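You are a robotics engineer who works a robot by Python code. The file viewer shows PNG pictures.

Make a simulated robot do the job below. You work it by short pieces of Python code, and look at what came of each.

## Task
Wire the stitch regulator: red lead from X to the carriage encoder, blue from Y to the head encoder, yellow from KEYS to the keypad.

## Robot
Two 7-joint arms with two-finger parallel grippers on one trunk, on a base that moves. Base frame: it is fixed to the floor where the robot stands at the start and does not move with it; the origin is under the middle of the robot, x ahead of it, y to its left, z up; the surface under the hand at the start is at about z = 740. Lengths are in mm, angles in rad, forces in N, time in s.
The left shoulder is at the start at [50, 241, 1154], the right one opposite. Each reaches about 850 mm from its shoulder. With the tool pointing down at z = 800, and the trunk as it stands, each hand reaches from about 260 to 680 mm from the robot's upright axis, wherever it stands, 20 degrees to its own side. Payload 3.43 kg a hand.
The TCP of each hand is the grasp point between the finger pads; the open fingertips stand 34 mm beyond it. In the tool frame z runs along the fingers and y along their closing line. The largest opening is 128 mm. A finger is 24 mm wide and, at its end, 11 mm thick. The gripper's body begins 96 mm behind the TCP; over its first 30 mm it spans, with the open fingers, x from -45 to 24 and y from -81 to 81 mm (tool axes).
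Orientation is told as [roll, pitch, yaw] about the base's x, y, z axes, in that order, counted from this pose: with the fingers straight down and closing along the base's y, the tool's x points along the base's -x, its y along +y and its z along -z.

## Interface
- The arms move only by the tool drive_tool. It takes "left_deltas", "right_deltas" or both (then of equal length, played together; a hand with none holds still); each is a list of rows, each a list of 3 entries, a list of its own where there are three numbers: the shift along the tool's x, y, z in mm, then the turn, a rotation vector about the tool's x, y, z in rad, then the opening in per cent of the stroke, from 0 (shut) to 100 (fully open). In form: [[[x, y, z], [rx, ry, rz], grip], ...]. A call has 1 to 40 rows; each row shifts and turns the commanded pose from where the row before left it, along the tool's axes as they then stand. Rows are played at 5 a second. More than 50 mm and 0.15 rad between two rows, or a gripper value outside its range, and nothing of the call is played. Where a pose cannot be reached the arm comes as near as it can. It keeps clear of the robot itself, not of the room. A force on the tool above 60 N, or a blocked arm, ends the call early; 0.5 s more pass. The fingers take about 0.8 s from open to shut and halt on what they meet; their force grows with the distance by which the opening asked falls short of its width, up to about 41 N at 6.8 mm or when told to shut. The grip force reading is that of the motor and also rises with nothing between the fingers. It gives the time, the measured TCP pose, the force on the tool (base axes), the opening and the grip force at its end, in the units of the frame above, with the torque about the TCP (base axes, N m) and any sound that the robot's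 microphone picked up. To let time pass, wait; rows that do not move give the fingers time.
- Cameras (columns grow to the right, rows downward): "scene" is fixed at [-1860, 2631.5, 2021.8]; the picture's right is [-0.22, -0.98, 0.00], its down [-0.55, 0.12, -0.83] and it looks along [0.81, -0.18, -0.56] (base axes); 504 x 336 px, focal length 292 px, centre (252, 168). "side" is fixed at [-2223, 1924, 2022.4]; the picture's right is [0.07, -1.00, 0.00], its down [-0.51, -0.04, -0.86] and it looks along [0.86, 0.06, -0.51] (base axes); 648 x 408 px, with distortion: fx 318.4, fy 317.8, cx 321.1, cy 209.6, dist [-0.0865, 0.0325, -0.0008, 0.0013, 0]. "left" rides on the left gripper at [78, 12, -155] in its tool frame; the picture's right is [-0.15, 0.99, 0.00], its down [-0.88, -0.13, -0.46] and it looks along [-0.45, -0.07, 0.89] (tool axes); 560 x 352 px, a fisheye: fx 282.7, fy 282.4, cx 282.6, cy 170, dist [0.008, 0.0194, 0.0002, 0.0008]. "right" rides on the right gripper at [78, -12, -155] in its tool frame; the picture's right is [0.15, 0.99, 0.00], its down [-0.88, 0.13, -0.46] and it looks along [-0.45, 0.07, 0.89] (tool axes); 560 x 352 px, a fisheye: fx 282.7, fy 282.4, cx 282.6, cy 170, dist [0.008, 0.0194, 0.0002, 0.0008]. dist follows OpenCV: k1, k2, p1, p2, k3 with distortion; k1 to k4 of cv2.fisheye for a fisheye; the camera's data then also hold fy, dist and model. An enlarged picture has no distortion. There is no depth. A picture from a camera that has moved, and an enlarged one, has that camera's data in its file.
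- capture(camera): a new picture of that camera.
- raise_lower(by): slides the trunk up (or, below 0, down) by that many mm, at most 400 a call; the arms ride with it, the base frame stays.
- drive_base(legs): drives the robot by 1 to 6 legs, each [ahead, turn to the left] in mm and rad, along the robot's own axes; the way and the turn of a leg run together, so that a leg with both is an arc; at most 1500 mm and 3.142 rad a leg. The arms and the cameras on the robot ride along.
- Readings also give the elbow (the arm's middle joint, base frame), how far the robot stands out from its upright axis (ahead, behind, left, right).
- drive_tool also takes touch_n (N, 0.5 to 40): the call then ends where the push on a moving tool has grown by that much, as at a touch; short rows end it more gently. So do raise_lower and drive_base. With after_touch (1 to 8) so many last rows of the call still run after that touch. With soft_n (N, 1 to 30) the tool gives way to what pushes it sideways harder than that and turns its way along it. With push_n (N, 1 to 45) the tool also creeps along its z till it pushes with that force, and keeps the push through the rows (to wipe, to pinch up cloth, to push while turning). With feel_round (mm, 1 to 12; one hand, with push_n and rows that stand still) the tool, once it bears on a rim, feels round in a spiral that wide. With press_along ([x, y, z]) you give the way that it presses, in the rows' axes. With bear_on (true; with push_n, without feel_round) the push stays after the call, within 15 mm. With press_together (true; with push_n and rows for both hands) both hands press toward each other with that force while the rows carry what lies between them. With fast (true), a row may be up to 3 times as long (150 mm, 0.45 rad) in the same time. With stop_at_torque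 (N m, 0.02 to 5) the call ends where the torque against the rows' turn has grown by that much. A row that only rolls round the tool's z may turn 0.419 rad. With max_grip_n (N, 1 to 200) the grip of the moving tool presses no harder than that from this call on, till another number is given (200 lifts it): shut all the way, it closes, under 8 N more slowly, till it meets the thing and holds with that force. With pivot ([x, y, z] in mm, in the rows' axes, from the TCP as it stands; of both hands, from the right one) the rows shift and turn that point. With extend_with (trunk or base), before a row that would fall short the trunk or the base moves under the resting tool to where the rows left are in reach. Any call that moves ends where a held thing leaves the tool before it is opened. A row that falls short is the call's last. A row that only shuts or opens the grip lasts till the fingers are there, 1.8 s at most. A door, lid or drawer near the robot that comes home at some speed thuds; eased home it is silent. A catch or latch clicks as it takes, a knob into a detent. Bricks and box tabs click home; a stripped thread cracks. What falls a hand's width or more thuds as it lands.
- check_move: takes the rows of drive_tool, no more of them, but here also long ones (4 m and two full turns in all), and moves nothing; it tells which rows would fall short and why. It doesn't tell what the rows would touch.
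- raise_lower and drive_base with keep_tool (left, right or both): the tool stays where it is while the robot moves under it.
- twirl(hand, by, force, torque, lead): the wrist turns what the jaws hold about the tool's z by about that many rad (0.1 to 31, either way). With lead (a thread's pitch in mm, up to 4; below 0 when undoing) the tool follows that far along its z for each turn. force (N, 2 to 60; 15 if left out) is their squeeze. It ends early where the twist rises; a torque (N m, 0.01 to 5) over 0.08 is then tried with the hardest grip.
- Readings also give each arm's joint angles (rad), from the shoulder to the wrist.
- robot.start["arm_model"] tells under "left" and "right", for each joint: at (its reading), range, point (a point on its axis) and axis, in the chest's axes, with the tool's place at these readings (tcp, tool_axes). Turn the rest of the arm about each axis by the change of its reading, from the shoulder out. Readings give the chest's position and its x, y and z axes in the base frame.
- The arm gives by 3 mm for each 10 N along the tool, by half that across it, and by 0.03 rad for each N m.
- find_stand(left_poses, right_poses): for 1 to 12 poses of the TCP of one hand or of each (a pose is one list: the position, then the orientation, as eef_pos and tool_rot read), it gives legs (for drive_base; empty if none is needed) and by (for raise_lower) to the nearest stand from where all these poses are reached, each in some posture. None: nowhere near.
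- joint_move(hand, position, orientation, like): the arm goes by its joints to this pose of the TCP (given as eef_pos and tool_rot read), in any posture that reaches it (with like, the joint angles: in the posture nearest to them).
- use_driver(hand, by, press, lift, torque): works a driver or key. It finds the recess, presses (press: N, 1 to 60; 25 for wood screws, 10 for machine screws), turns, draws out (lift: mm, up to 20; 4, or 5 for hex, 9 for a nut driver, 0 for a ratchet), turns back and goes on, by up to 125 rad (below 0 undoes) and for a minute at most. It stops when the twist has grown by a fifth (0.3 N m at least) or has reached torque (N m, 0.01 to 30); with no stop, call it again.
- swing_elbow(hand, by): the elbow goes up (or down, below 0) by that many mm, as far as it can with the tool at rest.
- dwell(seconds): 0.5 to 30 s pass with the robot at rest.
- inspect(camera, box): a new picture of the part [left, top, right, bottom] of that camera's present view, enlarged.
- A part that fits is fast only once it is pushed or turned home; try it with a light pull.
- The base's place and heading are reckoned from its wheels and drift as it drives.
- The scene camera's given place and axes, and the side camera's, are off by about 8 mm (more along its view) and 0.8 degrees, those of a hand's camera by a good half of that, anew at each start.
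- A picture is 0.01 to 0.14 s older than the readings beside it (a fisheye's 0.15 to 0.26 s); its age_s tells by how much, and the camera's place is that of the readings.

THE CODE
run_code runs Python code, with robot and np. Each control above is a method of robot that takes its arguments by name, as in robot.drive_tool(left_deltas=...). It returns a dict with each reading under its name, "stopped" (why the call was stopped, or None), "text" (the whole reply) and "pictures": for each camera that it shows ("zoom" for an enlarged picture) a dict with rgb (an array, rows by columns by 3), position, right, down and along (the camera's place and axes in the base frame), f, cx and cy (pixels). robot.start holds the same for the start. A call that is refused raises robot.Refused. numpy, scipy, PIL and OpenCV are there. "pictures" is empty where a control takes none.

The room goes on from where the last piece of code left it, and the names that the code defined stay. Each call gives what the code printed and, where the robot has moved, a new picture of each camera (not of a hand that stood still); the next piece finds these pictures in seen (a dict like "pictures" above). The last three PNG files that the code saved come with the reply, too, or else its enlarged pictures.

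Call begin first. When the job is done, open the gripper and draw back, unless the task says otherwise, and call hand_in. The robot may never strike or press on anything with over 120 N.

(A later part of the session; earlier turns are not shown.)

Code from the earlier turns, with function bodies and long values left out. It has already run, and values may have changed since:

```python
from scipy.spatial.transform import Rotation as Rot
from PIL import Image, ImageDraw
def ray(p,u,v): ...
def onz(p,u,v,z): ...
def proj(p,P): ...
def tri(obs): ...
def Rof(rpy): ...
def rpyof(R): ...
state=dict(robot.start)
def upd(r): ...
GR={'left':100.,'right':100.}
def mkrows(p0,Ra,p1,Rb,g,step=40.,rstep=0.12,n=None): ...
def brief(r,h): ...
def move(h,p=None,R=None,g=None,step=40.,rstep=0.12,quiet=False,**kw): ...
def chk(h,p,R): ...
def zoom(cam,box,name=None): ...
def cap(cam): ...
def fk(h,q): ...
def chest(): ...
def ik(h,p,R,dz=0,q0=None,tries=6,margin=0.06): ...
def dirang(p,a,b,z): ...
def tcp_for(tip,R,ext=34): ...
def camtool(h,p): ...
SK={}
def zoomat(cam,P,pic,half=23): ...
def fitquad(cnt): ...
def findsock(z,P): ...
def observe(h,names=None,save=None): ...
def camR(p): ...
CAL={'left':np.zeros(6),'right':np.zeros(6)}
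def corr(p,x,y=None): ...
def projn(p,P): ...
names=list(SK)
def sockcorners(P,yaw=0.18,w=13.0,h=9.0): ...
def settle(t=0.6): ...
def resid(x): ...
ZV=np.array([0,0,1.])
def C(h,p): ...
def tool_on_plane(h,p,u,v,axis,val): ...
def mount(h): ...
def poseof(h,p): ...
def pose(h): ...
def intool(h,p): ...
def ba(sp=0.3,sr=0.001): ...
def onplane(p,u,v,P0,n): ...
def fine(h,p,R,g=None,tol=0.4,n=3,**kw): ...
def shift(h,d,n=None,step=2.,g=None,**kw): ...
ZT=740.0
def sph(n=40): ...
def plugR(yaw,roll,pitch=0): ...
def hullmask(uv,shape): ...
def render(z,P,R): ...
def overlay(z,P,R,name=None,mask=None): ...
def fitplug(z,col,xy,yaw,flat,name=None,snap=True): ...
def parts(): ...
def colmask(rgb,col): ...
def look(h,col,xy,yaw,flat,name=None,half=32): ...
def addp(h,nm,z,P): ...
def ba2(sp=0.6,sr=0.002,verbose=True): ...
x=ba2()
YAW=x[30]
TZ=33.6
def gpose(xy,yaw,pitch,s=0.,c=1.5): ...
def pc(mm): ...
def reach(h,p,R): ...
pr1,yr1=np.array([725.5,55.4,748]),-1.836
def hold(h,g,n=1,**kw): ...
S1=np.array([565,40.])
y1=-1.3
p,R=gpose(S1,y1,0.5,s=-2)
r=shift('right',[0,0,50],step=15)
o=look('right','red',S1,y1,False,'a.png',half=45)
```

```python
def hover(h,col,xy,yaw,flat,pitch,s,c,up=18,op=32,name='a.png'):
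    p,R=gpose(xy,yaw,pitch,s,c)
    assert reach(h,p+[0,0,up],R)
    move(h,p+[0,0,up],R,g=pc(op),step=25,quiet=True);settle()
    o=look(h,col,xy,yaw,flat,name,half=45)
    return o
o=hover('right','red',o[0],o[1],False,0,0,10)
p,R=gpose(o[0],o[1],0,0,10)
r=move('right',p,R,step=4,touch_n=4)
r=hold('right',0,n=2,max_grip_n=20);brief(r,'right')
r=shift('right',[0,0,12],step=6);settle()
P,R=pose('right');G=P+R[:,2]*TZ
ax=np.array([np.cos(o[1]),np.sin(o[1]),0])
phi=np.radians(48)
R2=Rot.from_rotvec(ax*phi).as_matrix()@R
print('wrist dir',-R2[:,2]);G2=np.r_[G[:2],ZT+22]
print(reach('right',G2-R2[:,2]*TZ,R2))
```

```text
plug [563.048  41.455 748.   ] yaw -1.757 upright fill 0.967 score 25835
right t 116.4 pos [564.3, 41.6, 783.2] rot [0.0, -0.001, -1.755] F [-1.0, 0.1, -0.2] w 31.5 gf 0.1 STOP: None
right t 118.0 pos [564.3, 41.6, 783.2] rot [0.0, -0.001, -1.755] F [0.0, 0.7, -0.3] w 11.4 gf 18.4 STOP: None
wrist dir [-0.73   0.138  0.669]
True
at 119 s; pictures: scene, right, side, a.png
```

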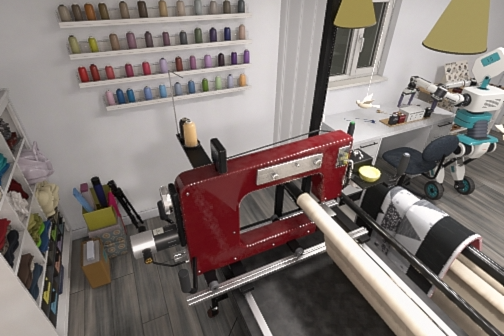

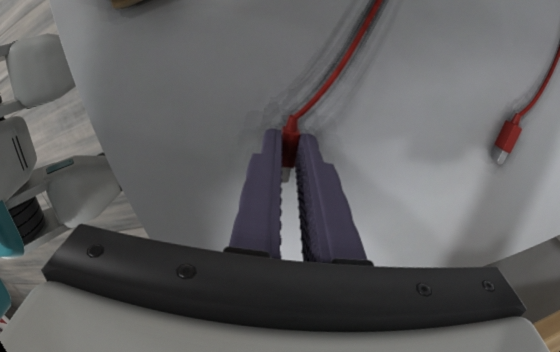

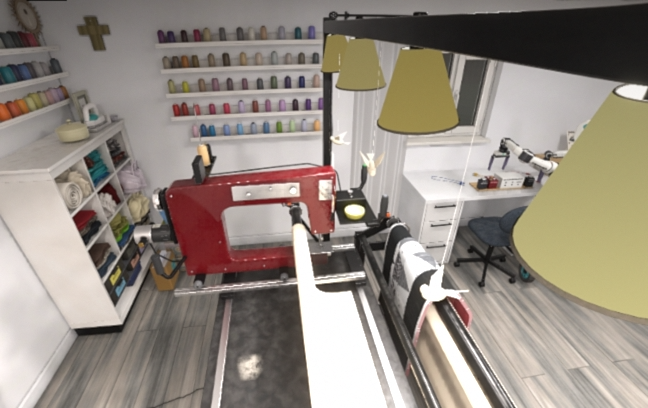

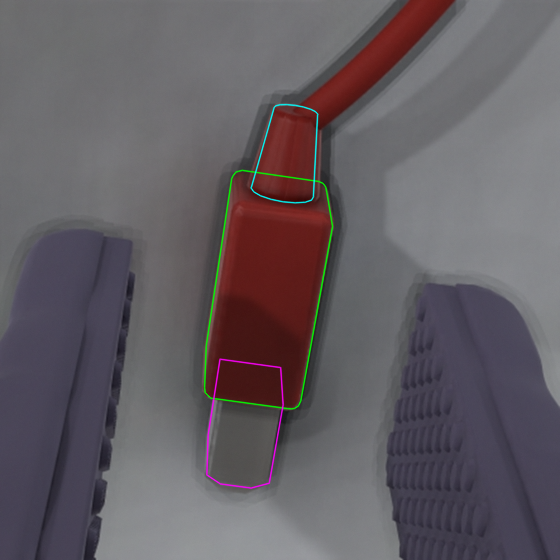

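```python
G2=np.array([565,0,ZT+26])
print(reach('right',G2-R2[:,2]*TZ,R2))
r=move('right',G2-R2[:,2]*TZ,R2,step=15,rstep=0.08);settle()
r=shift('right',[0,0,-18],step=0.8,touch_n=2.0);print(r['stopped']);settle()
P,R=pose('right');print('tip centre',P+R[:,2]*TZ,state['right_mean force'])
z=zoom('right',[230,90,350,210],'a.png')
z=zoom('scene',[400,80,450,125],'b.png')
```

```text
True
right t 122.0 pos [539.7, 6.2, 788.8] rot [0.831, 0.002, -1.76] F [0.3, 1.3, -1.2] w 11.4 gf 17.6 STOP: None
stopped in row 21 (right hand): the force on the tool changed by as much as was asked; the commanded pose now lies on the row's line, as far along as the tool got
tip centre [564.088   0.561 753.595] [-0.07, 0.09, 0.21]
at 128 s; pictures: scene, right, side, a.png, b.png
```

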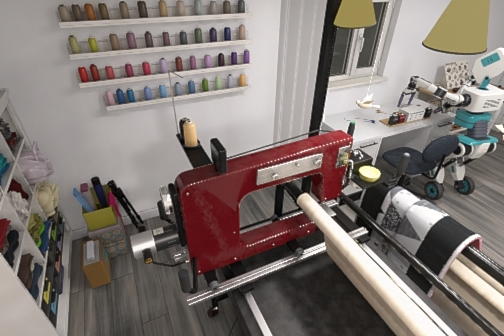

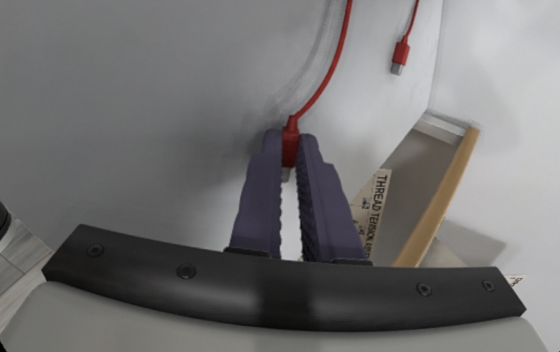

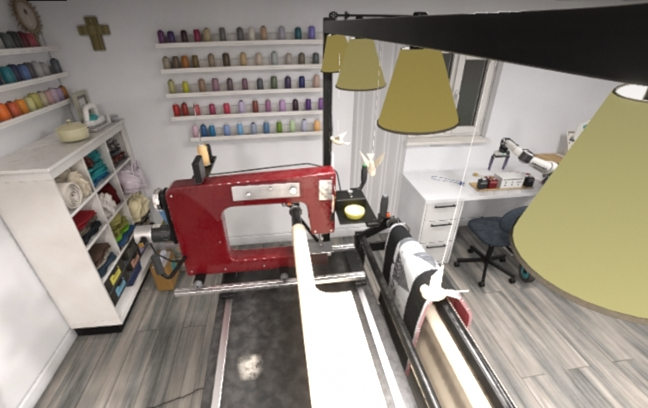

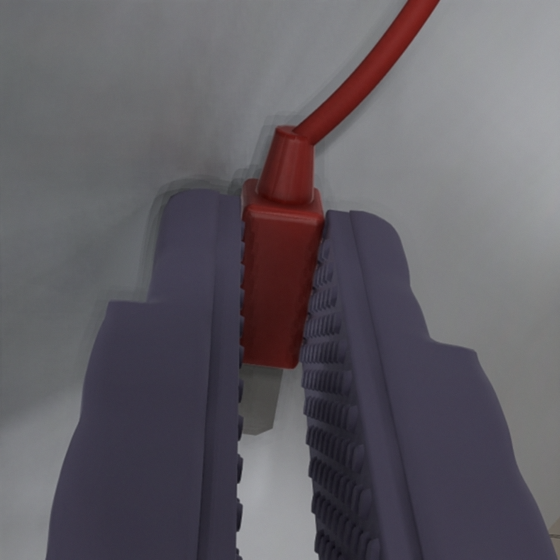

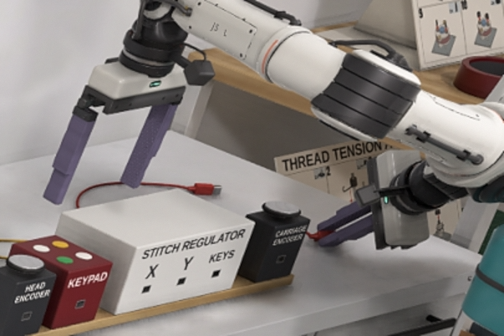

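```python
r=shift('right',[0,0,1.0],n=1)
r=hold('right',pc(15.2),n=3);settle();brief(state,'right')
z=zoom('right',[230,90,350,210],'a.png')
wd=-R2[:,2].copy();wd[2]=0;wd/=np.linalg.norm(wd)
r=shift('right',wd*8+[0,0,0.4],step=1.5);settle();brief(state,'right')
z=zoom('right',[230,90,350,210],'b.png')
```

```text
right t 129.8 pos [539.4, 4.3, 777.5] rot [0.831, 0.0, -1.76] F [0.2, -0.6, 1.1] w 15.4 gf 0.2 STOP: None
right t 131.9 pos [531.4, 7.3, 778.5] rot [0.828, 0.0, -1.76] F [-0.7, -0.4, 0.5] w 15.6 gf 0.2 STOP: None
at 132 s; pictures: scene, right, side, a.png, b.png
```

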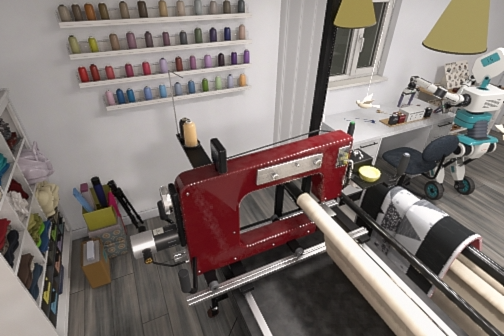

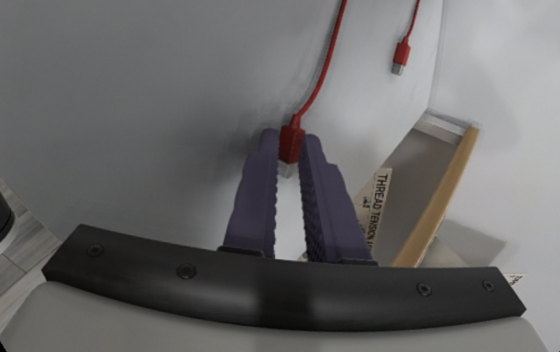

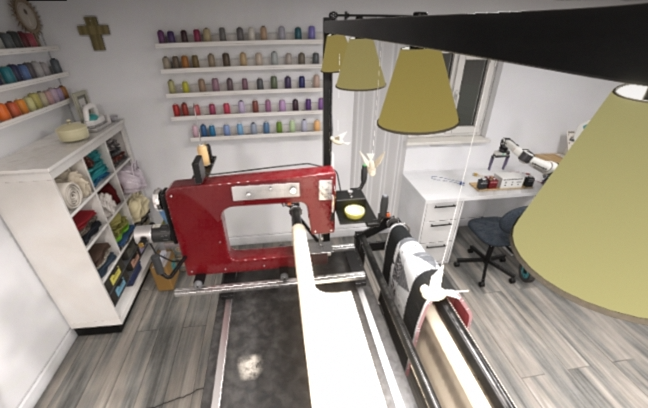

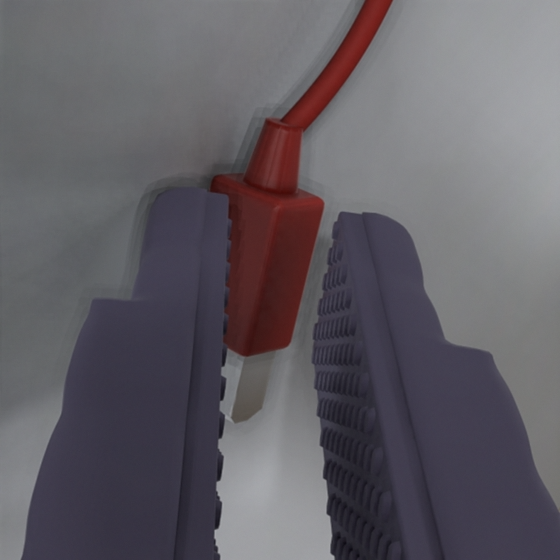

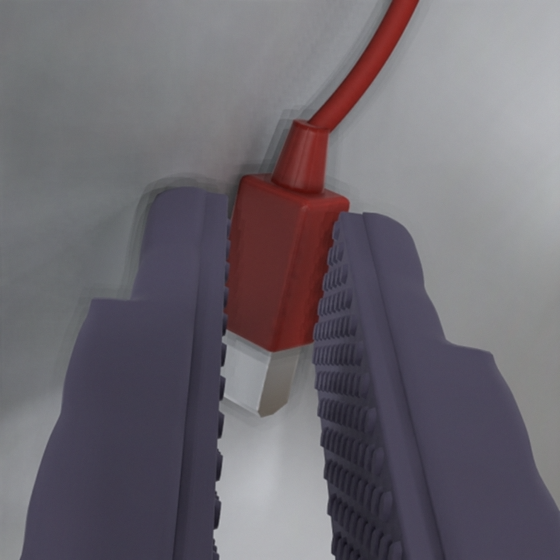

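```python
r=shift('right',wd*10+[0,0,10],step=5)
r=shift('right',[0,0,35],step=15)
r=move('right',[565,0,815],Rof([0,0,-1.76]),g=pc(45),step=20);settle()
o=look('right','red',[568,0],-1.76,False,'a.png',half=45)
```

```text
right t 135.5 pos [565.0, -1.0, 815.5] rot [0.001, 0.003, -1.761] F [0.4, -0.1, 0.3] w 45.7 gf 0.1 STOP: None
plug [566.779  -2.583 748.   ] yaw -1.857 upright fill 0.963 score 23097
at 136 s; pictures: scene, right, side, a.png
```

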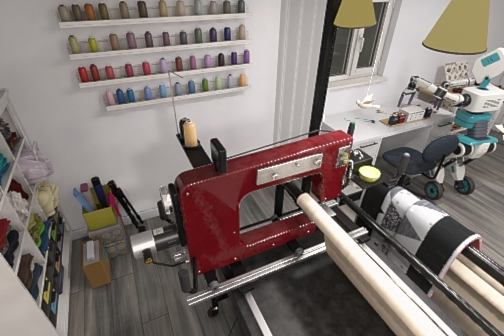

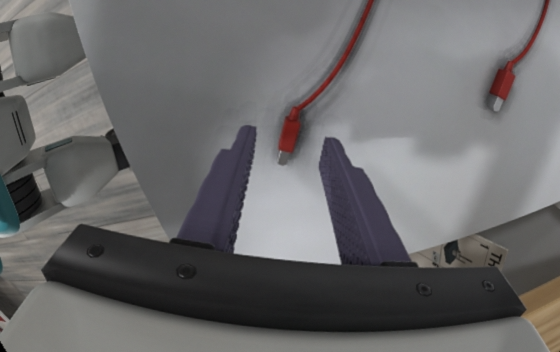

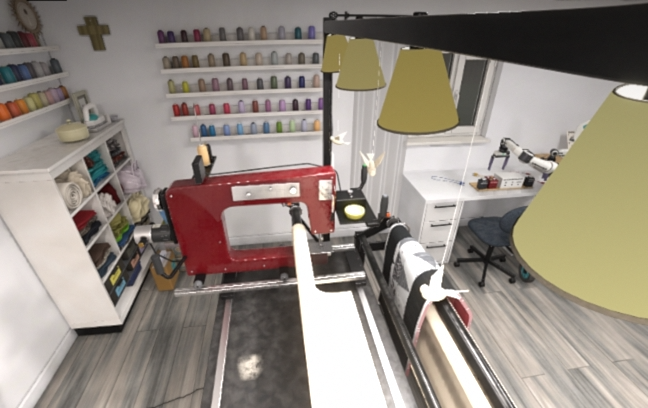

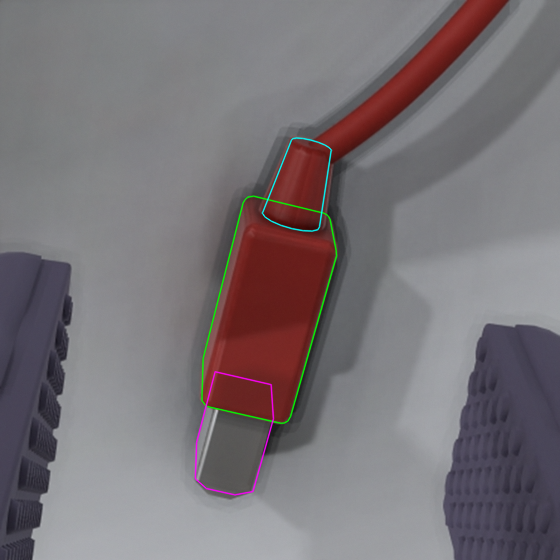

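```python
def rows_world(h,ds,g=None):
    P,R=pose(h);g=GR[h] if g is None else g
    return [[(R.T@np.array(d,float)).tolist(),[0,0,0],float(g)] for d in ds]
def tip_start(h,col,xy,yaw,sig,op=32,ov=4.0,s=0.):
    o=hover(h,col,xy,yaw,False,0,s,16,up=8,op=op)
    p,R=gpose(o[0],o[1],0,s,16)
    u=R[:,1]*sig;w=state[h+'_gripper_width']
    p=p+u*(6-ov-w/2)
    move(h,p+[0,0,4],R,step=5,quiet=True);settle()
    r=shift(h,[0,0,-7],step=0.5,touch_n=2.0);settle()
    P,Q=pose(h);print('touch',r['stopped'] is not None,'tip z',P[2]-TZ,'err',P-p,state[h+'_mean force'])
    return u,o
def arc(h,u,a0,a1,ov=4.0,press=0.,da=5):
    rad=np.hypot(16,ov);al=np.arctan2(ov,16)
    ph=np.radians(np.linspace(a0,a1,int(round((a1-a0)/da))+1))-al
    pts=np.array([u*rad*np.sin(a)+ZV*rad*np.cos(a) for a in ph])
    ds=list(np.diff(pts,axis=0))
    if press: ds=[[0,0,-press],[0,0,0]]+ds
    r=upd(robot.drive_tool(**{h+'_deltas':rows_world(h,ds)}));brief(r,h);return r
u,o=tip_start('right','red',o[0],o[1],-1)
z=zoom('right',[220,90,340,210],'a.png')
r=arc('right',u,0,40,press=0.9);settle();print(state['right_mean force'])
z=zoom('right',[220,90,340,210],'b.png')
```

```text
plug [566.729  -0.648 748.   ] yaw -1.852 upright fill 0.963 score 26544
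touch True tip z 754.5768689407251 err [ 0.298 -2.483 -1.423] [-0.12, 0.08, -0.15]
right t 145.5 pos [569.2, -2.4, 786.5] rot [-0.001, 0.0, -1.853] F [-0.9, -0.2, 0.5] w 32.7 gf 0.0 STOP: None
[0.19, 0.16, -0.25]
at 146 s; pictures: scene, right, side, a.png, b.png
```

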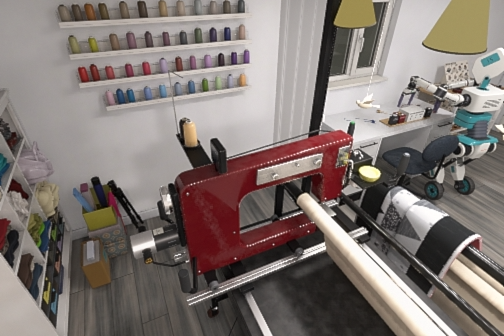

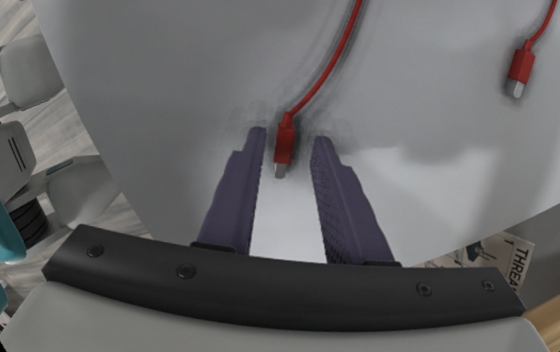

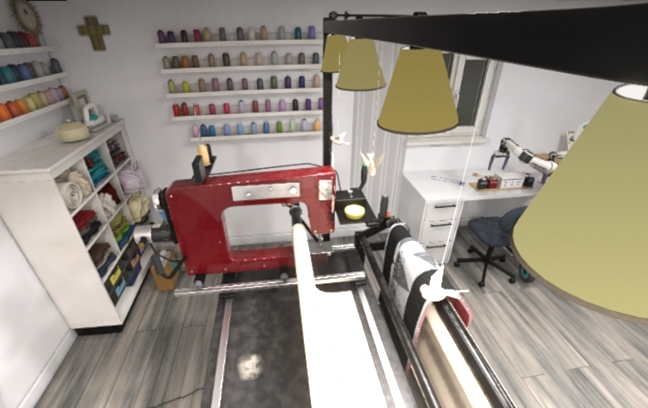

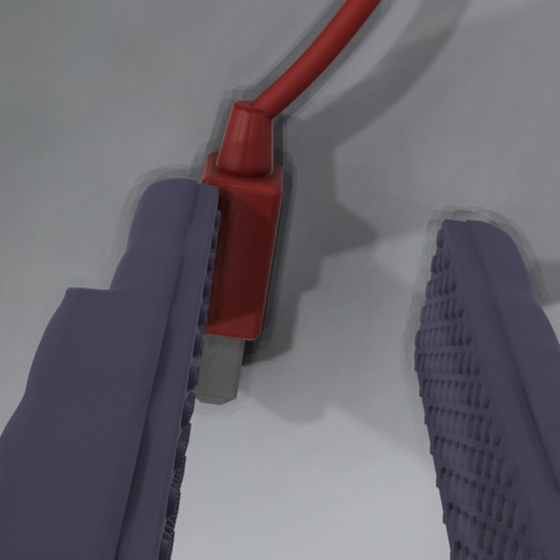

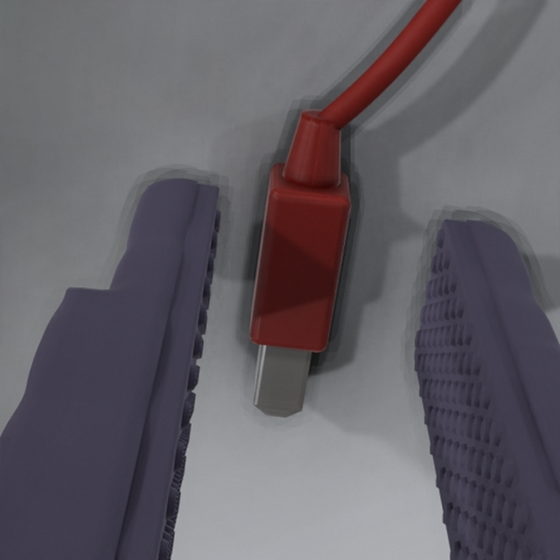

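```python
def fz(h): settle(0.5);return np.array(state[h+'_mean force'])
r=shift('right',[0,0,14],step=7)
u,o=tip_start('right','red',o[0],o[1],-1,ov=6.0)
for i in range(8):
    r=shift('right',[0,0,-0.5],n=1);F=fz('right');print(i,F,pose('right')[0])
    if F[2]>3: break
z=zoom('right',[220,90,340,210],'b.png')
```

```text
plug [565.924  -1.852 748.   ] yaw -1.840 upright fill 0.970 score 26595
touch True tip z 755.0814525035203 err [-1.548  1.342 -0.919] [-0.23, 0.03, 0.08]
0 [-0.06  0.2   0.14] [580.126  -4.931 788.669]
1 [0.61 0.19 2.25] [580.148  -4.943 788.586]
2 [ 0.24 -0.4   2.83] [580.23   -4.877 788.603]
3 [-0.19 -0.37  4.38] [580.429  -5.979 788.186]
at 157 s; pictures: scene, right, side, a.png, b.png
```

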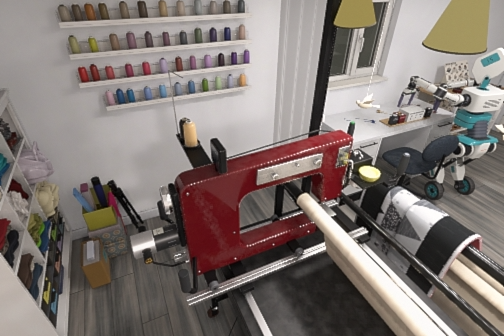

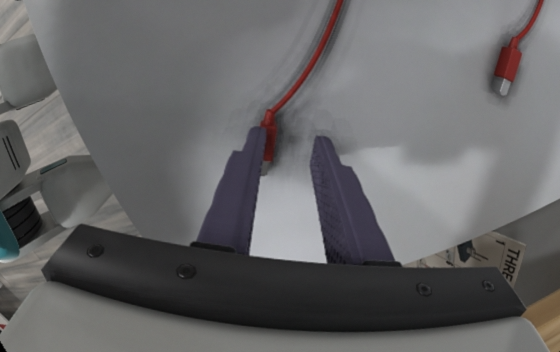

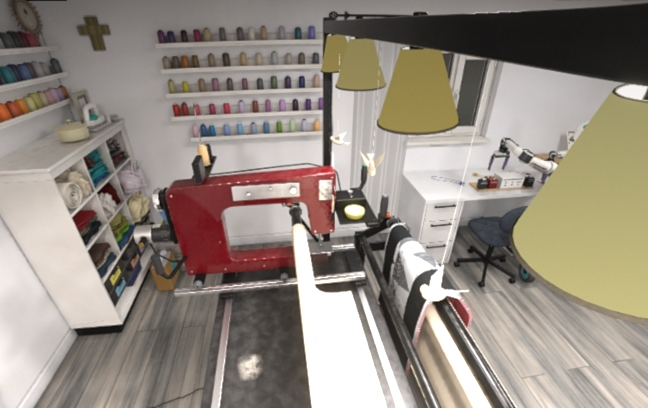

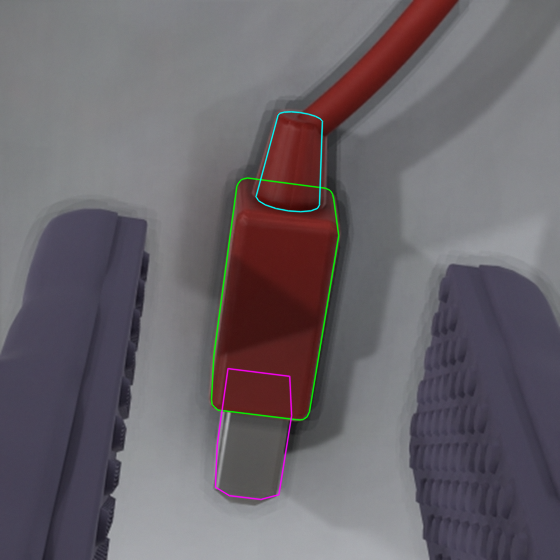

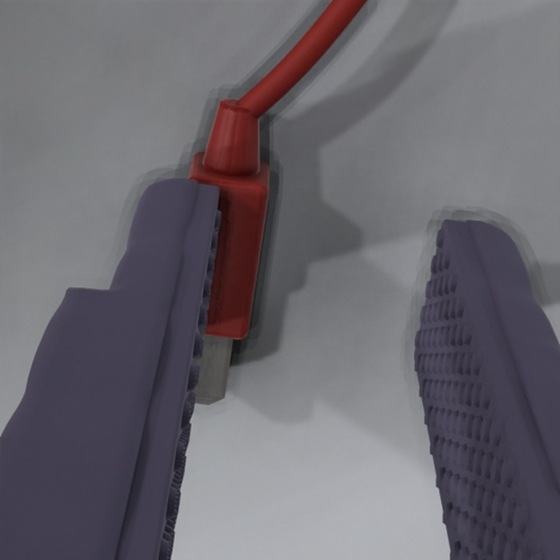

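```python
ims=[]
def montage(ims,name,n=3,sz=370):
    W=Image.new('RGB',(sz*n,sz*int(np.ceil(len(ims)/n))))
    for i,im in enumerate(ims): W.paste(Image.fromarray(im).resize((sz,sz)),(sz*(i%n),sz*(i//n)))
    W.save(name)
for a0,a1 in[(0,15),(15,30),(30,45),(45,60),(60,75)]:
    r=arc('right',u,a0,a1,ov=5.0);F=fz('right');print(a1,F,F@u)
    ims.append(zoom('right',[230,100,330,200])['rgb'])
    if np.linalg.norm(F)>12: break
montage(ims,'a.png')
```

```text
right t 157.5 pos [577.0, -4.9, 790.3] rot [0.007, 0.008, -1.845] F [0.4, -0.5, 4.1] w 32.4 gf 0.0 STOP: None
15 [ 0.68 -0.22  4.17] -0.7140171099900594
right t 159.0 pos [572.0, -2.5, 790.7] rot [0.003, 0.008, -1.846] F [-0.6, -0.8, 4.7] w 32.4 gf 0.7 STOP: None
30 [-1.2  -0.04  3.87] 1.1461797128658167
right t 160.5 pos [567.3, -1.3, 786.9] rot [0.003, 0.008, -1.846] F [-1.3, -0.4, 1.4] w 32.4 gf 0.1 STOP: None
45 [-1.02  0.33  1.33] 1.071025664985089
right t 162.1 pos [564.9, -1.3, 783.6] rot [0.003, 0.008, -1.846] F [-0.8, 0.3, -0.5] w 32.5 gf 0.0 STOP: None
60 [-0.32 -0.22 -0.36] 0.24999463873961805
right t 163.4 pos [563.0, -0.9, 779.6] rot [0.003, 0.008, -1.846] F [0.1, 0.3, -0.3] w 32.5 gf 0.0 STOP: None
75 [ 0.21  0.01 -0.32] -0.19978387083078322
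at 164 s; pictures: scene, right, side, a.png
```

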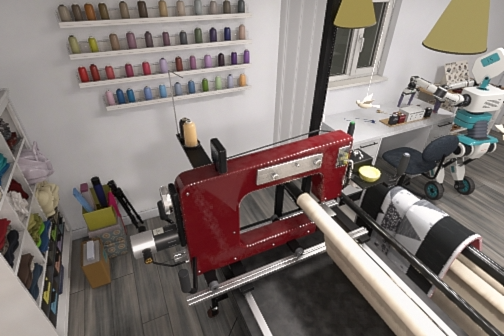

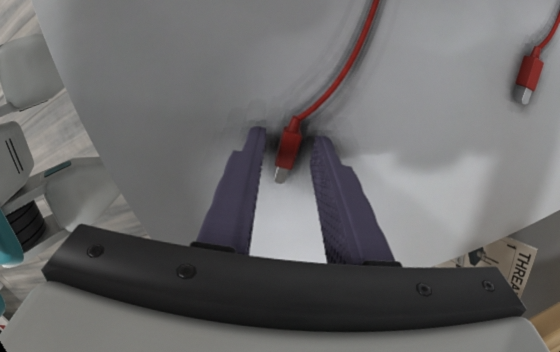

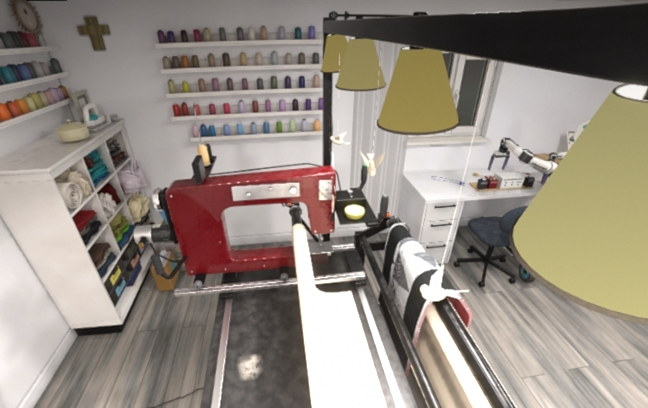

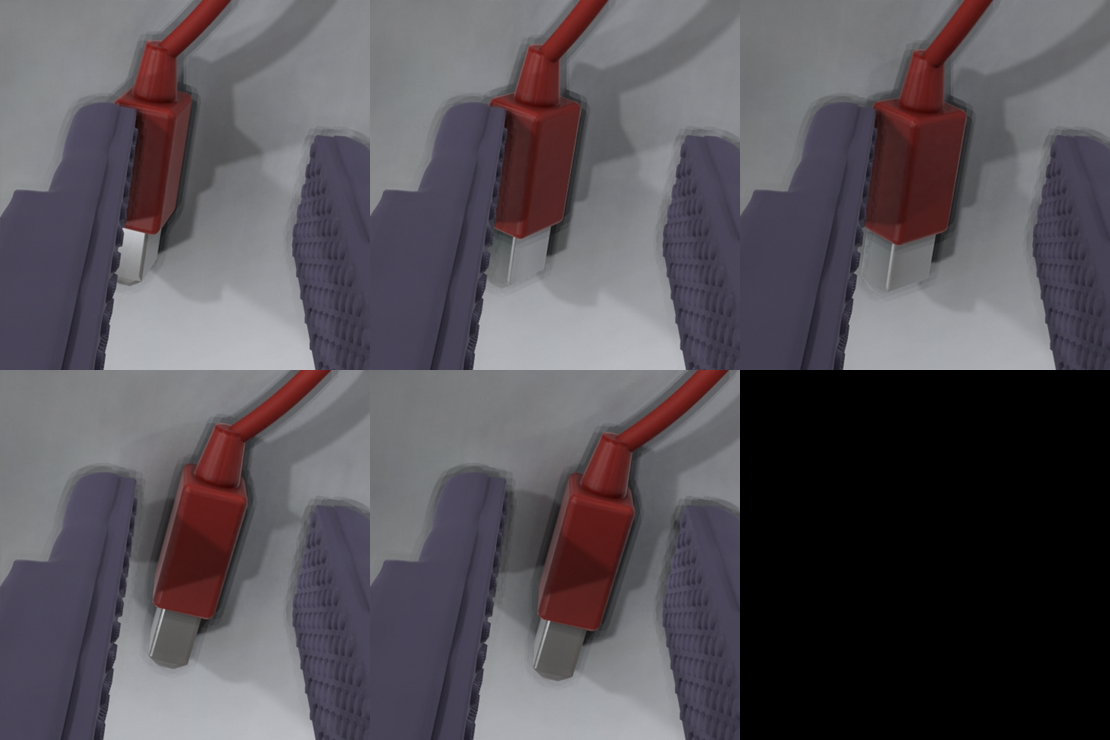

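```python
r=shift('right',[0,0,22],step=7);settle()
o=look('right','red',o[0],o[1],False,'a.png',half=45)
u,o=tip_start('right','red',o[0],o[1],-1,ov=8.0)
for i in range(6):
    r=shift('right',[0,0,-0.6],n=1);F=fz('right');print(i,F)
    if F[2]>2: break
ims=[zoom('right',[230,100,330,200])['rgb']]
r=arc('right',u,0,90,ov=6.0,da=15);F=fz('right');print(F,pose('right')[0][2]-TZ)
ims.append(zoom('right',[230,100,330,200])['rgb'])
montage(ims,'a.png',n=2,sz=500)
```

```text
plug [561.948   0.944 748.   ] yaw -1.948 upright fill 0.953 score 25423
plug [561.571   0.878 748.   ] yaw -1.947 upright fill 0.961 score 26426
touch True tip z 755.1918091706958 err [-0.952 -1.344 -0.808] [-0.08, -0.24, 0.2]
0 [-0.36 -0.26  2.05]
right t 174.7 pos [559.3, 1.7, 779.5] rot [0.004, 0.008, -1.946] F [0.0, -0.2, 0.4] w 32.4 gf 0.0 STOP: None
[0.  0.3 0.1] 744.4608021580046
at 175 s; pictures: scene, right, side, a.png
```

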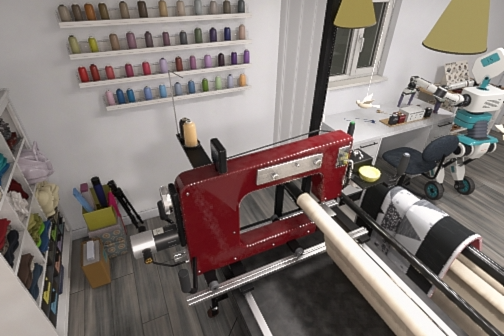

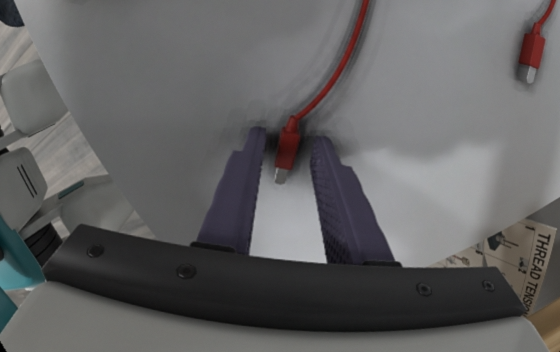

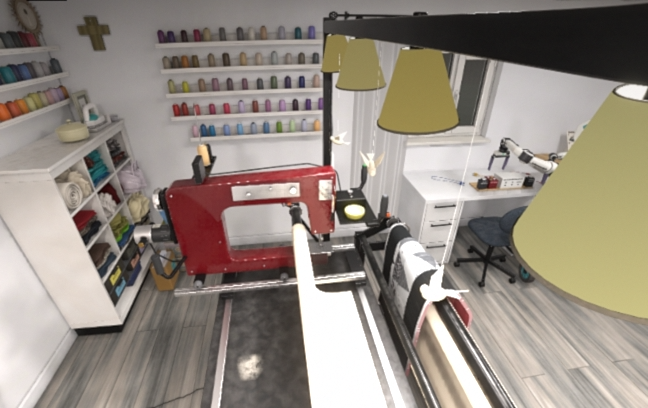

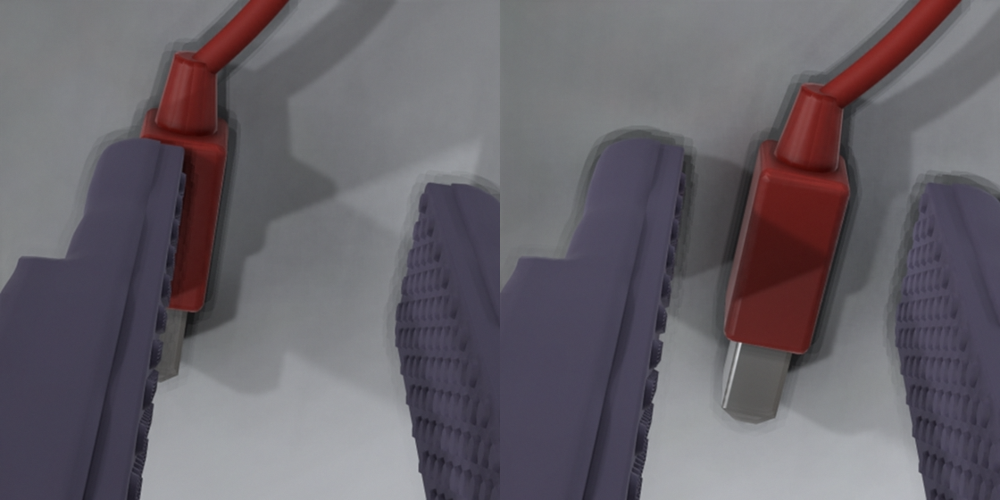

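```python
def tip_start2(h,col,xy,yaw,sig,ov=9.0,rho=np.radians(15),op=19.5,s=0.,f=2.0):
    o=hover(h,col,xy,yaw,False,0,s,16,up=8,op=32)
    P,y=o[0],o[1]
    R=Rof([0,0,y]);u=R[:,1]*sig;ax=np.cross(u,ZV)   # turning about ax lifts u
    R2=Rot.from_rotvec(ax*rho).as_matrix()@R
    d=np.array([np.cos(y),np.sin(y),0])
    E=P+u*(6-ov)+s*d;E[2]=ZT+16
    p=E-R2[:,1]*sig*op/2-R2[:,2]*TZ
    assert reach(h,p+[0,0,5],R2)
    move(h,p+[0,0,9],R2,g=pc(op),step=5,quiet=True);settle()
    move(h,p+[0,0,3],R2,step=5,quiet=True);settle()
    r=shift(h,[0,0,-6],step=0.5,touch_n=2.0);settle()
    Q,Rq=pose(h);print('touch',r['stopped'] is not None,'err',Q-p,'w',state[h+'_gripper_width'])
    for i in range(5):
        r=shift(h,[0,0,-0.6],n=1);F=fz(h);print(i,F)
        if F[2]>f: break
    return u,o
def stroke(h,u,ov,pts,close=True):
    cur=np.array([-ov,16.0]);ds=[]
    for b,rr in pts:
        q=rr*np.array([np.sin(np.radians(b)),np.cos(np.radians(b))]);ds.append(u*(q-cur)[0]+ZV*(q-cur)[1]);cur=q
    rows=rows_world(h,ds)
    if close: rows+=[[[0,0,0],[0,0,0],0.]]*2;GR[h]=0
    r=upd(robot.drive_tool(**{h+'_deltas':rows},max_grip_n=20));brief(r,h);return r
r=shift('right',[0,0,24],step=7);settle()
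o=look('right','red',o[0],o[1],False,'a.png',half=45)
u,o=tip_start2('right','red',o[0],o[1],-1,ov=9.5)
ims=[zoom('right',[230,100,330,200])['rgb']]
r=stroke('right',u,8.5,[(-14,17.9),(0,17.5),(13,17.0),(26,16.5),(38,16.0),(48,15.6)],close=False)
ims.append(zoom('right',[230,100,330,200])['rgb'])
r=hold('right',0,n=1,max_grip_n=20);brief(r,'right');settle()
ims.append(zoom('right',[230,100,330,200])['rgb'])
montage(ims,'a.png',n=3,sz=420)
```

```text
plug [556.66    3.225 748.   ] yaw -2.010 upright fill 0.955 score 25199
plug [557.186   2.555 748.   ] yaw -2.008 upright fill 0.958 score 26017
touch True err [1.468 0.874 0.001] w 19.7
0 [ 0.04 -0.02  2.22]
right t 187.0 pos [560.7, 2.9, 778.1] rot [-0.264, -0.002, -2.015] F [0.4, 0.5, 0.0] w 19.7 gf 0.0 STOP: None
right t 188.1 pos [560.5, 2.9, 778.1] rot [-0.262, -0.002, -2.015] F [0.6, 0.9, -0.2] w 11.6 gf 18.1 STOP: None
at 189 s; pictures: scene, right, side, a.png
```

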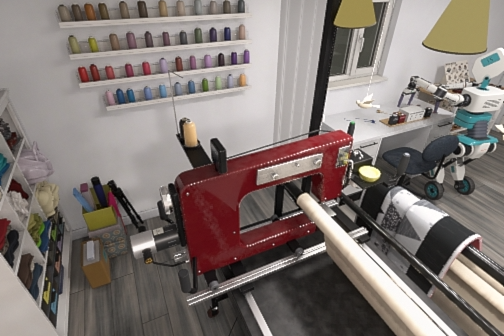

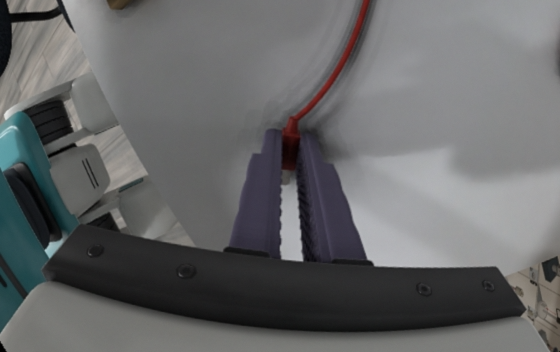

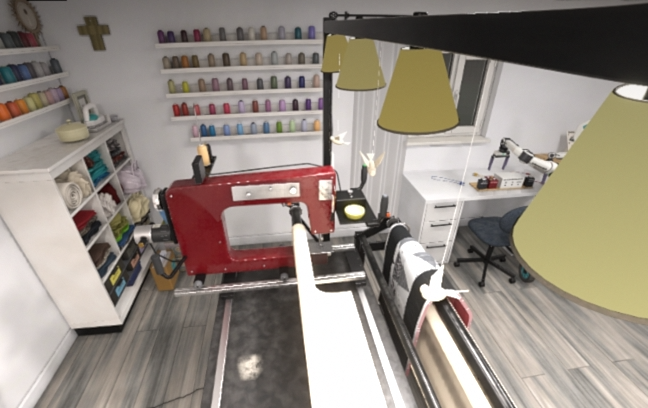

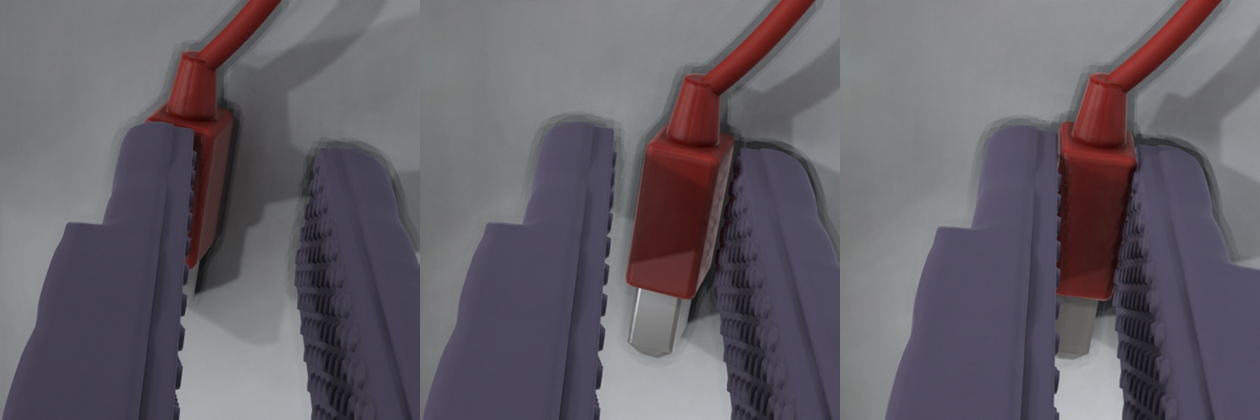

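```python
r=hold('right',pc(22),n=3)
r=shift('right',[0,0,26],step=7)
r=move('right',np.r_[o[0][:2],805],Rof([0,0,o[1]]),g=pc(36));settle()
o=look('right','red',o[0],o[1],False,'a.png',half=45)
p,R=gpose(o[0],o[1],0,3,16);u=-R[:,1]
r=move('right',p-u*3+[0,0,6],R,g=0);hold('right',0,n=3,max_grip_n=10);settle()
r=shift('right',[0,0,-9],step=0.5,touch_n=2.0);settle();print(r['stopped'],pose('right')[0][2]-TZ)
for i in range(5):
    r=shift('right',[0,0,-0.6],n=1);F=fz('right');print(i,F)
    if F[2]>2: break
ims=[zoom('right',[240,95,340,195])['rgb']]
def corner(ph): return np.array([-12*np.cos(ph)+16*np.sin(ph),12*np.sin(ph)+16*np.cos(ph)])
def b2(h,u,a0,a1,da=7.5):
    ph=np.radians(np.linspace(a0,a1,int(round((a1-a0)/da))+1));q=np.diff([corner(a) for a in ph],axis=0)
    return upd(robot.drive_tool(**{h+'_deltas':rows_world(h,[u*a+ZV*b for a,b in q])}))
for a0 in range(0,90,15):
    r=b2('right',u,a0,a0+15);F=fz('right');print(a0+15,F,'Fu',F@u,pose('right')[0][2]-TZ)
    ims.append(zoom('right',[240,95,340,195])['rgb'])
    if np.linalg.norm(F)>15: break
montage(ims,'a.png',n=4,sz=320)
```

```text
right t 192.1 pos [556.3, 2.0, 806.2] rot [-0.005, 0.0, -2.002] F [0.1, 0.9, 0.5] w 35.6 gf 0.0 STOP: None
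plug [551.465   7.918 748.   ] yaw -2.024 upright fill 0.984 score 25706
right t 193.8 pos [552.7, 5.5, 795.4] rot [0.006, 0.003, -2.027] F [-0.4, 0.5, 0.1] w 15.3 gf 0.0 STOP: None
stopped in row 18 (right hand): the force on the tool changed by as much as was asked; the commanded pose now lies on the row's line, as far along as the tool got 755.5441142262739
0 [-1.    0.55  2.31]
15 [ 0.32  0.05 -0.49] Fu -0.26574468290945213 756.3294860487507
30 [ 0.01 -0.04 -0.1 ] Fu -0.02651440761356728 759.0834237818864
45 [ 0.16 -0.28 -0.04] Fu -0.2665027850795635 758.0934831661508
60 [ 0.24  0.13 -0.09] Fu -0.1587812464925892 757.1919387123697
75 [-0.03  0.42  0.38] Fu 0.210983003455296 754.0907101459801
90 [-0.05  0.37 -0.06] Fu 0.20705458041610644 751.389241775343
at 208 s; pictures: scene, right, side, a.png
```

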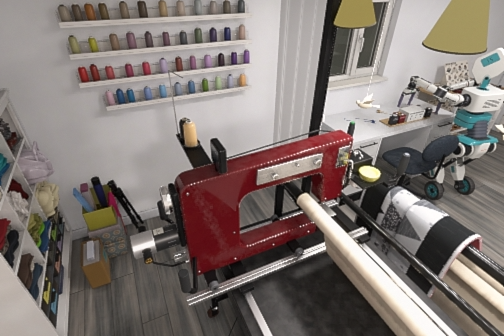

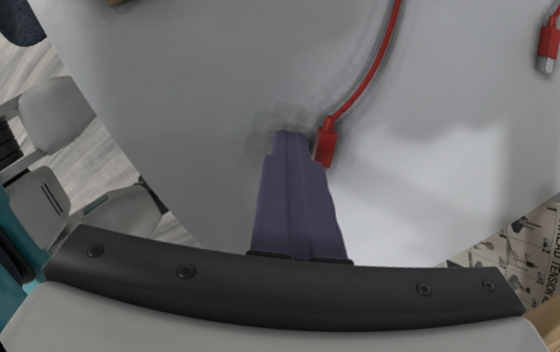

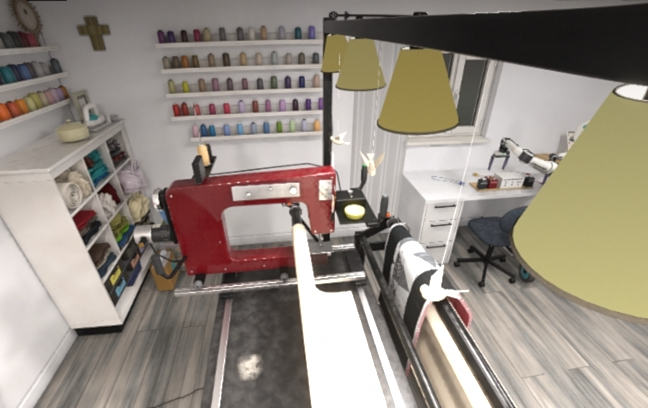

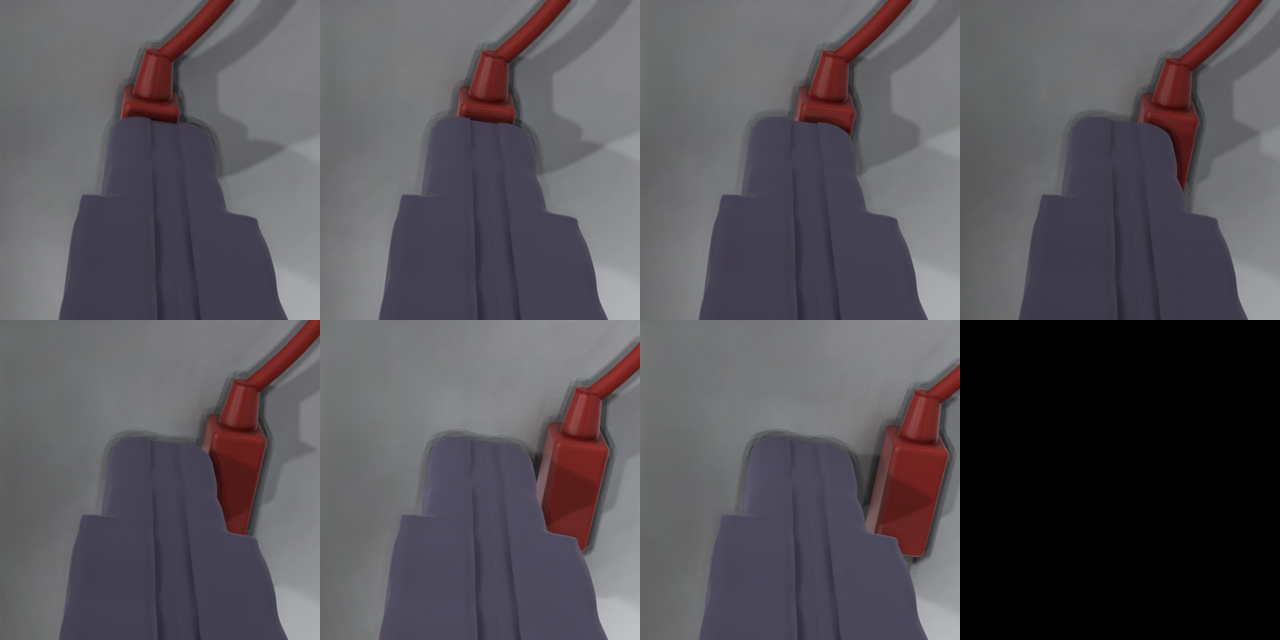

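```python
r=shift('right',[0,0,20],step=7)
r=move('right',np.r_[o[0][:2],805],Rof([0,0,o[1]]),g=pc(36));hold('right',pc(36),n=2);settle()
o=look('right','red',o[0],o[1],False,'a.png',half=45)
p,R=gpose(o[0],o[1],0,3,16);u=-R[:,1]
hold('right',0,n=1,max_grip_n=10)
r=move('right',p-u*3+[0,0,4],R,g=0);settle()
r=shift('right',[0,0,-7],step=0.5,touch_n=2.0);settle();print(r['stopped'],pose('right')[0][2]-TZ)
ims=[zoom('right',[240,95,340,195])['rgb']]
for k in range(7):
    r=upd(robot.drive_tool(right_deltas=rows_world('right',[u*1.0]*4),push_n=3));F=np.array(r['right_wrist_force'])
    print(k,F,'Fu',F@u,pose('right')[0][2]-TZ,r['stopped'],r['clock'])
    ims.append(zoom('right',[240,95,340,195])['rgb'])
    if pose('right')[0][2]-TZ<752.5: break
montage(ims,'a.png',n=4,sz=320)
```

```text
right t 209.9 pos [553.7, 9.3, 802.5] rot [-0.004, 0.0, -2.027] F [0.7, 0.0, 0.2] w 36.2 gf 0.1 STOP: None
plug [550.267   8.271 748.   ] yaw -2.024 upright fill 0.968 score 25391
right t 214.1 pos [551.8, 4.9, 793.6] rot [-0.003, -0.001, -2.019] F [0.1, -0.6, 0.4] w 0.1 gf 0.0 STOP: None
stopped in row 14 (right hand): the force on the tool changed by as much as was asked; the commanded pose now lies on the row's line, as far along as the tool got 755.8648605460724
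0 [ 0.4 -0.9  1.7] Fu -0.753529826578908 755.7913697359796 None 220.1
1 [0.6 0.  3.3] Fu -0.5394927723204187 756.1726582030702 None 221.3
2 [ 1.5 -1.9  2.2] Fu -2.1802309962388926 754.6392922967166 None 222.4
3 [ 1.8 -0.4  3.1] Fu -1.7935307517902765 755.9977771666642 None 223.4
4 [ 2.9 -0.5  3.8] Fu -2.826363943084966 754.9664412985497 None 224.6
5 [ 1.6 -1.2  2.5] Fu -1.9638046973415106 755.5548709480216 None 225.8
6 [3.  0.1 2.9] Fu -2.6537007528948386 755.6115119368517 None 227.0
at 227 s; pictures: scene, right, side, a.png
```

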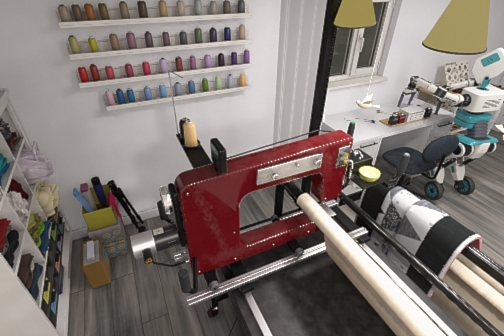

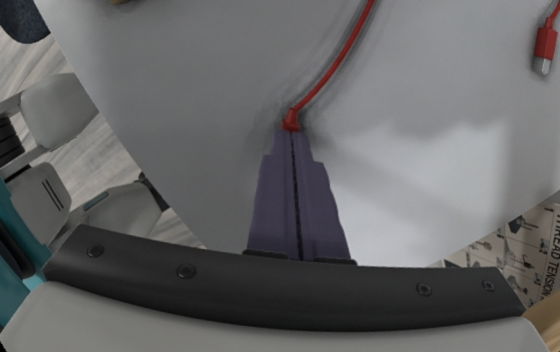

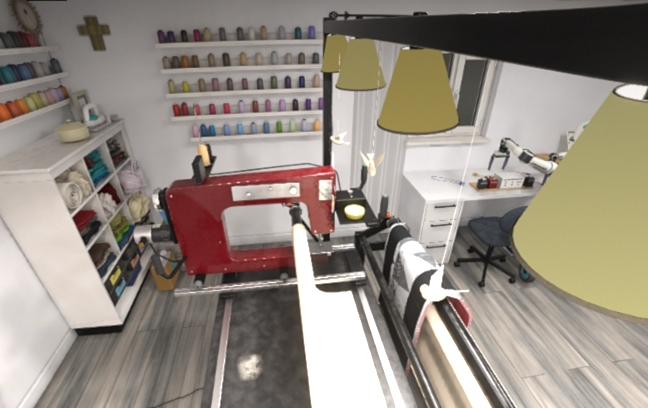

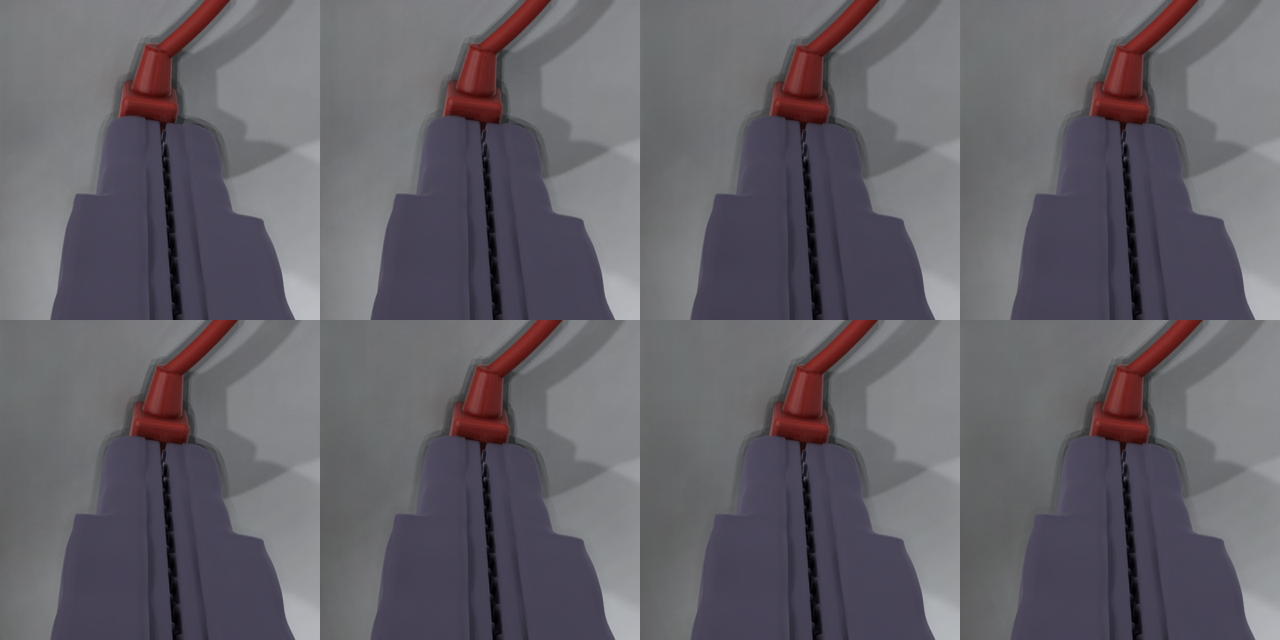

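```python
r=shift('right',[0,0,20],step=7)
r=move('right',np.r_[o[0][:2]+u[:2]*20,805],Rof([0,0,o[1]]),g=pc(40));hold('right',pc(40),n=2);settle()
o=look('right','red',o[0]+u*20,o[1],False,'a.png',half=45)
u,o=tip_start2('right','red',o[0],o[1],-1,ov=9.0,rho=np.radians(8),op=19.5)
ims=[zoom('right',[240,95,340,195])['rgb']]
for k in range(7):
    r=upd(robot.drive_tool(right_deltas=rows_world('right',[u*1.5]*2),push_n=3));F=np.array(r['right_wrist_force'])
    P,R=pose('right');zt=(P+R[:,2]*TZ)[2]
    print(k,F,'Fu',F@u,zt,r['stopped'],r['clock'])
    ims.append(zoom('right',[240,95,340,195])['rgb'])
    if zt<747: break
montage(ims,'a.png',n=4,sz=320)
```

```text
right t 228.7 pos [533.0, 16.7, 803.9] rot [-0.002, 0.0, -2.026] F [0.2, -0.1, 0.1] w 40.1 gf 0.1 STOP: None
plug [527.432  18.336 748.   ] yaw -2.033 upright fill 0.980 score 25607
plug [527.302  18.873 748.   ] yaw -2.024 upright fill 0.963 score 26418
touch True err [ 0.324  0.11  -0.496] w 21.6
0 [-1.41  0.58  2.92]
0 [ 0.7 -0.6  3.3] Fu -0.892116623120243 753.9771245524305 None 240.8
1 [ 1.1 -0.2  4.3] Fu -1.0764281495790389 754.576067819637 None 241.8
2 [0.  0.8 2.4] Fu 0.3505055088106772 754.6634776340488 None 242.7
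3 [-0.8  0.9  1.8] Fu 1.1134472591402806 754.0270674533446 None 243.7
4 [-0.3  0.6  1.3] Fu 0.5325523422561086 752.4687958900096 None 244.6
5 [-0.4  0.3  0.9] Fu 0.49100384666813834 749.5674879605158 None 245.5
6 [-0.3  0.   0. ] Fu 0.26967321064810074 747.4047334995446 None 246.2
at 246 s; pictures: scene, right, side, a.png
```

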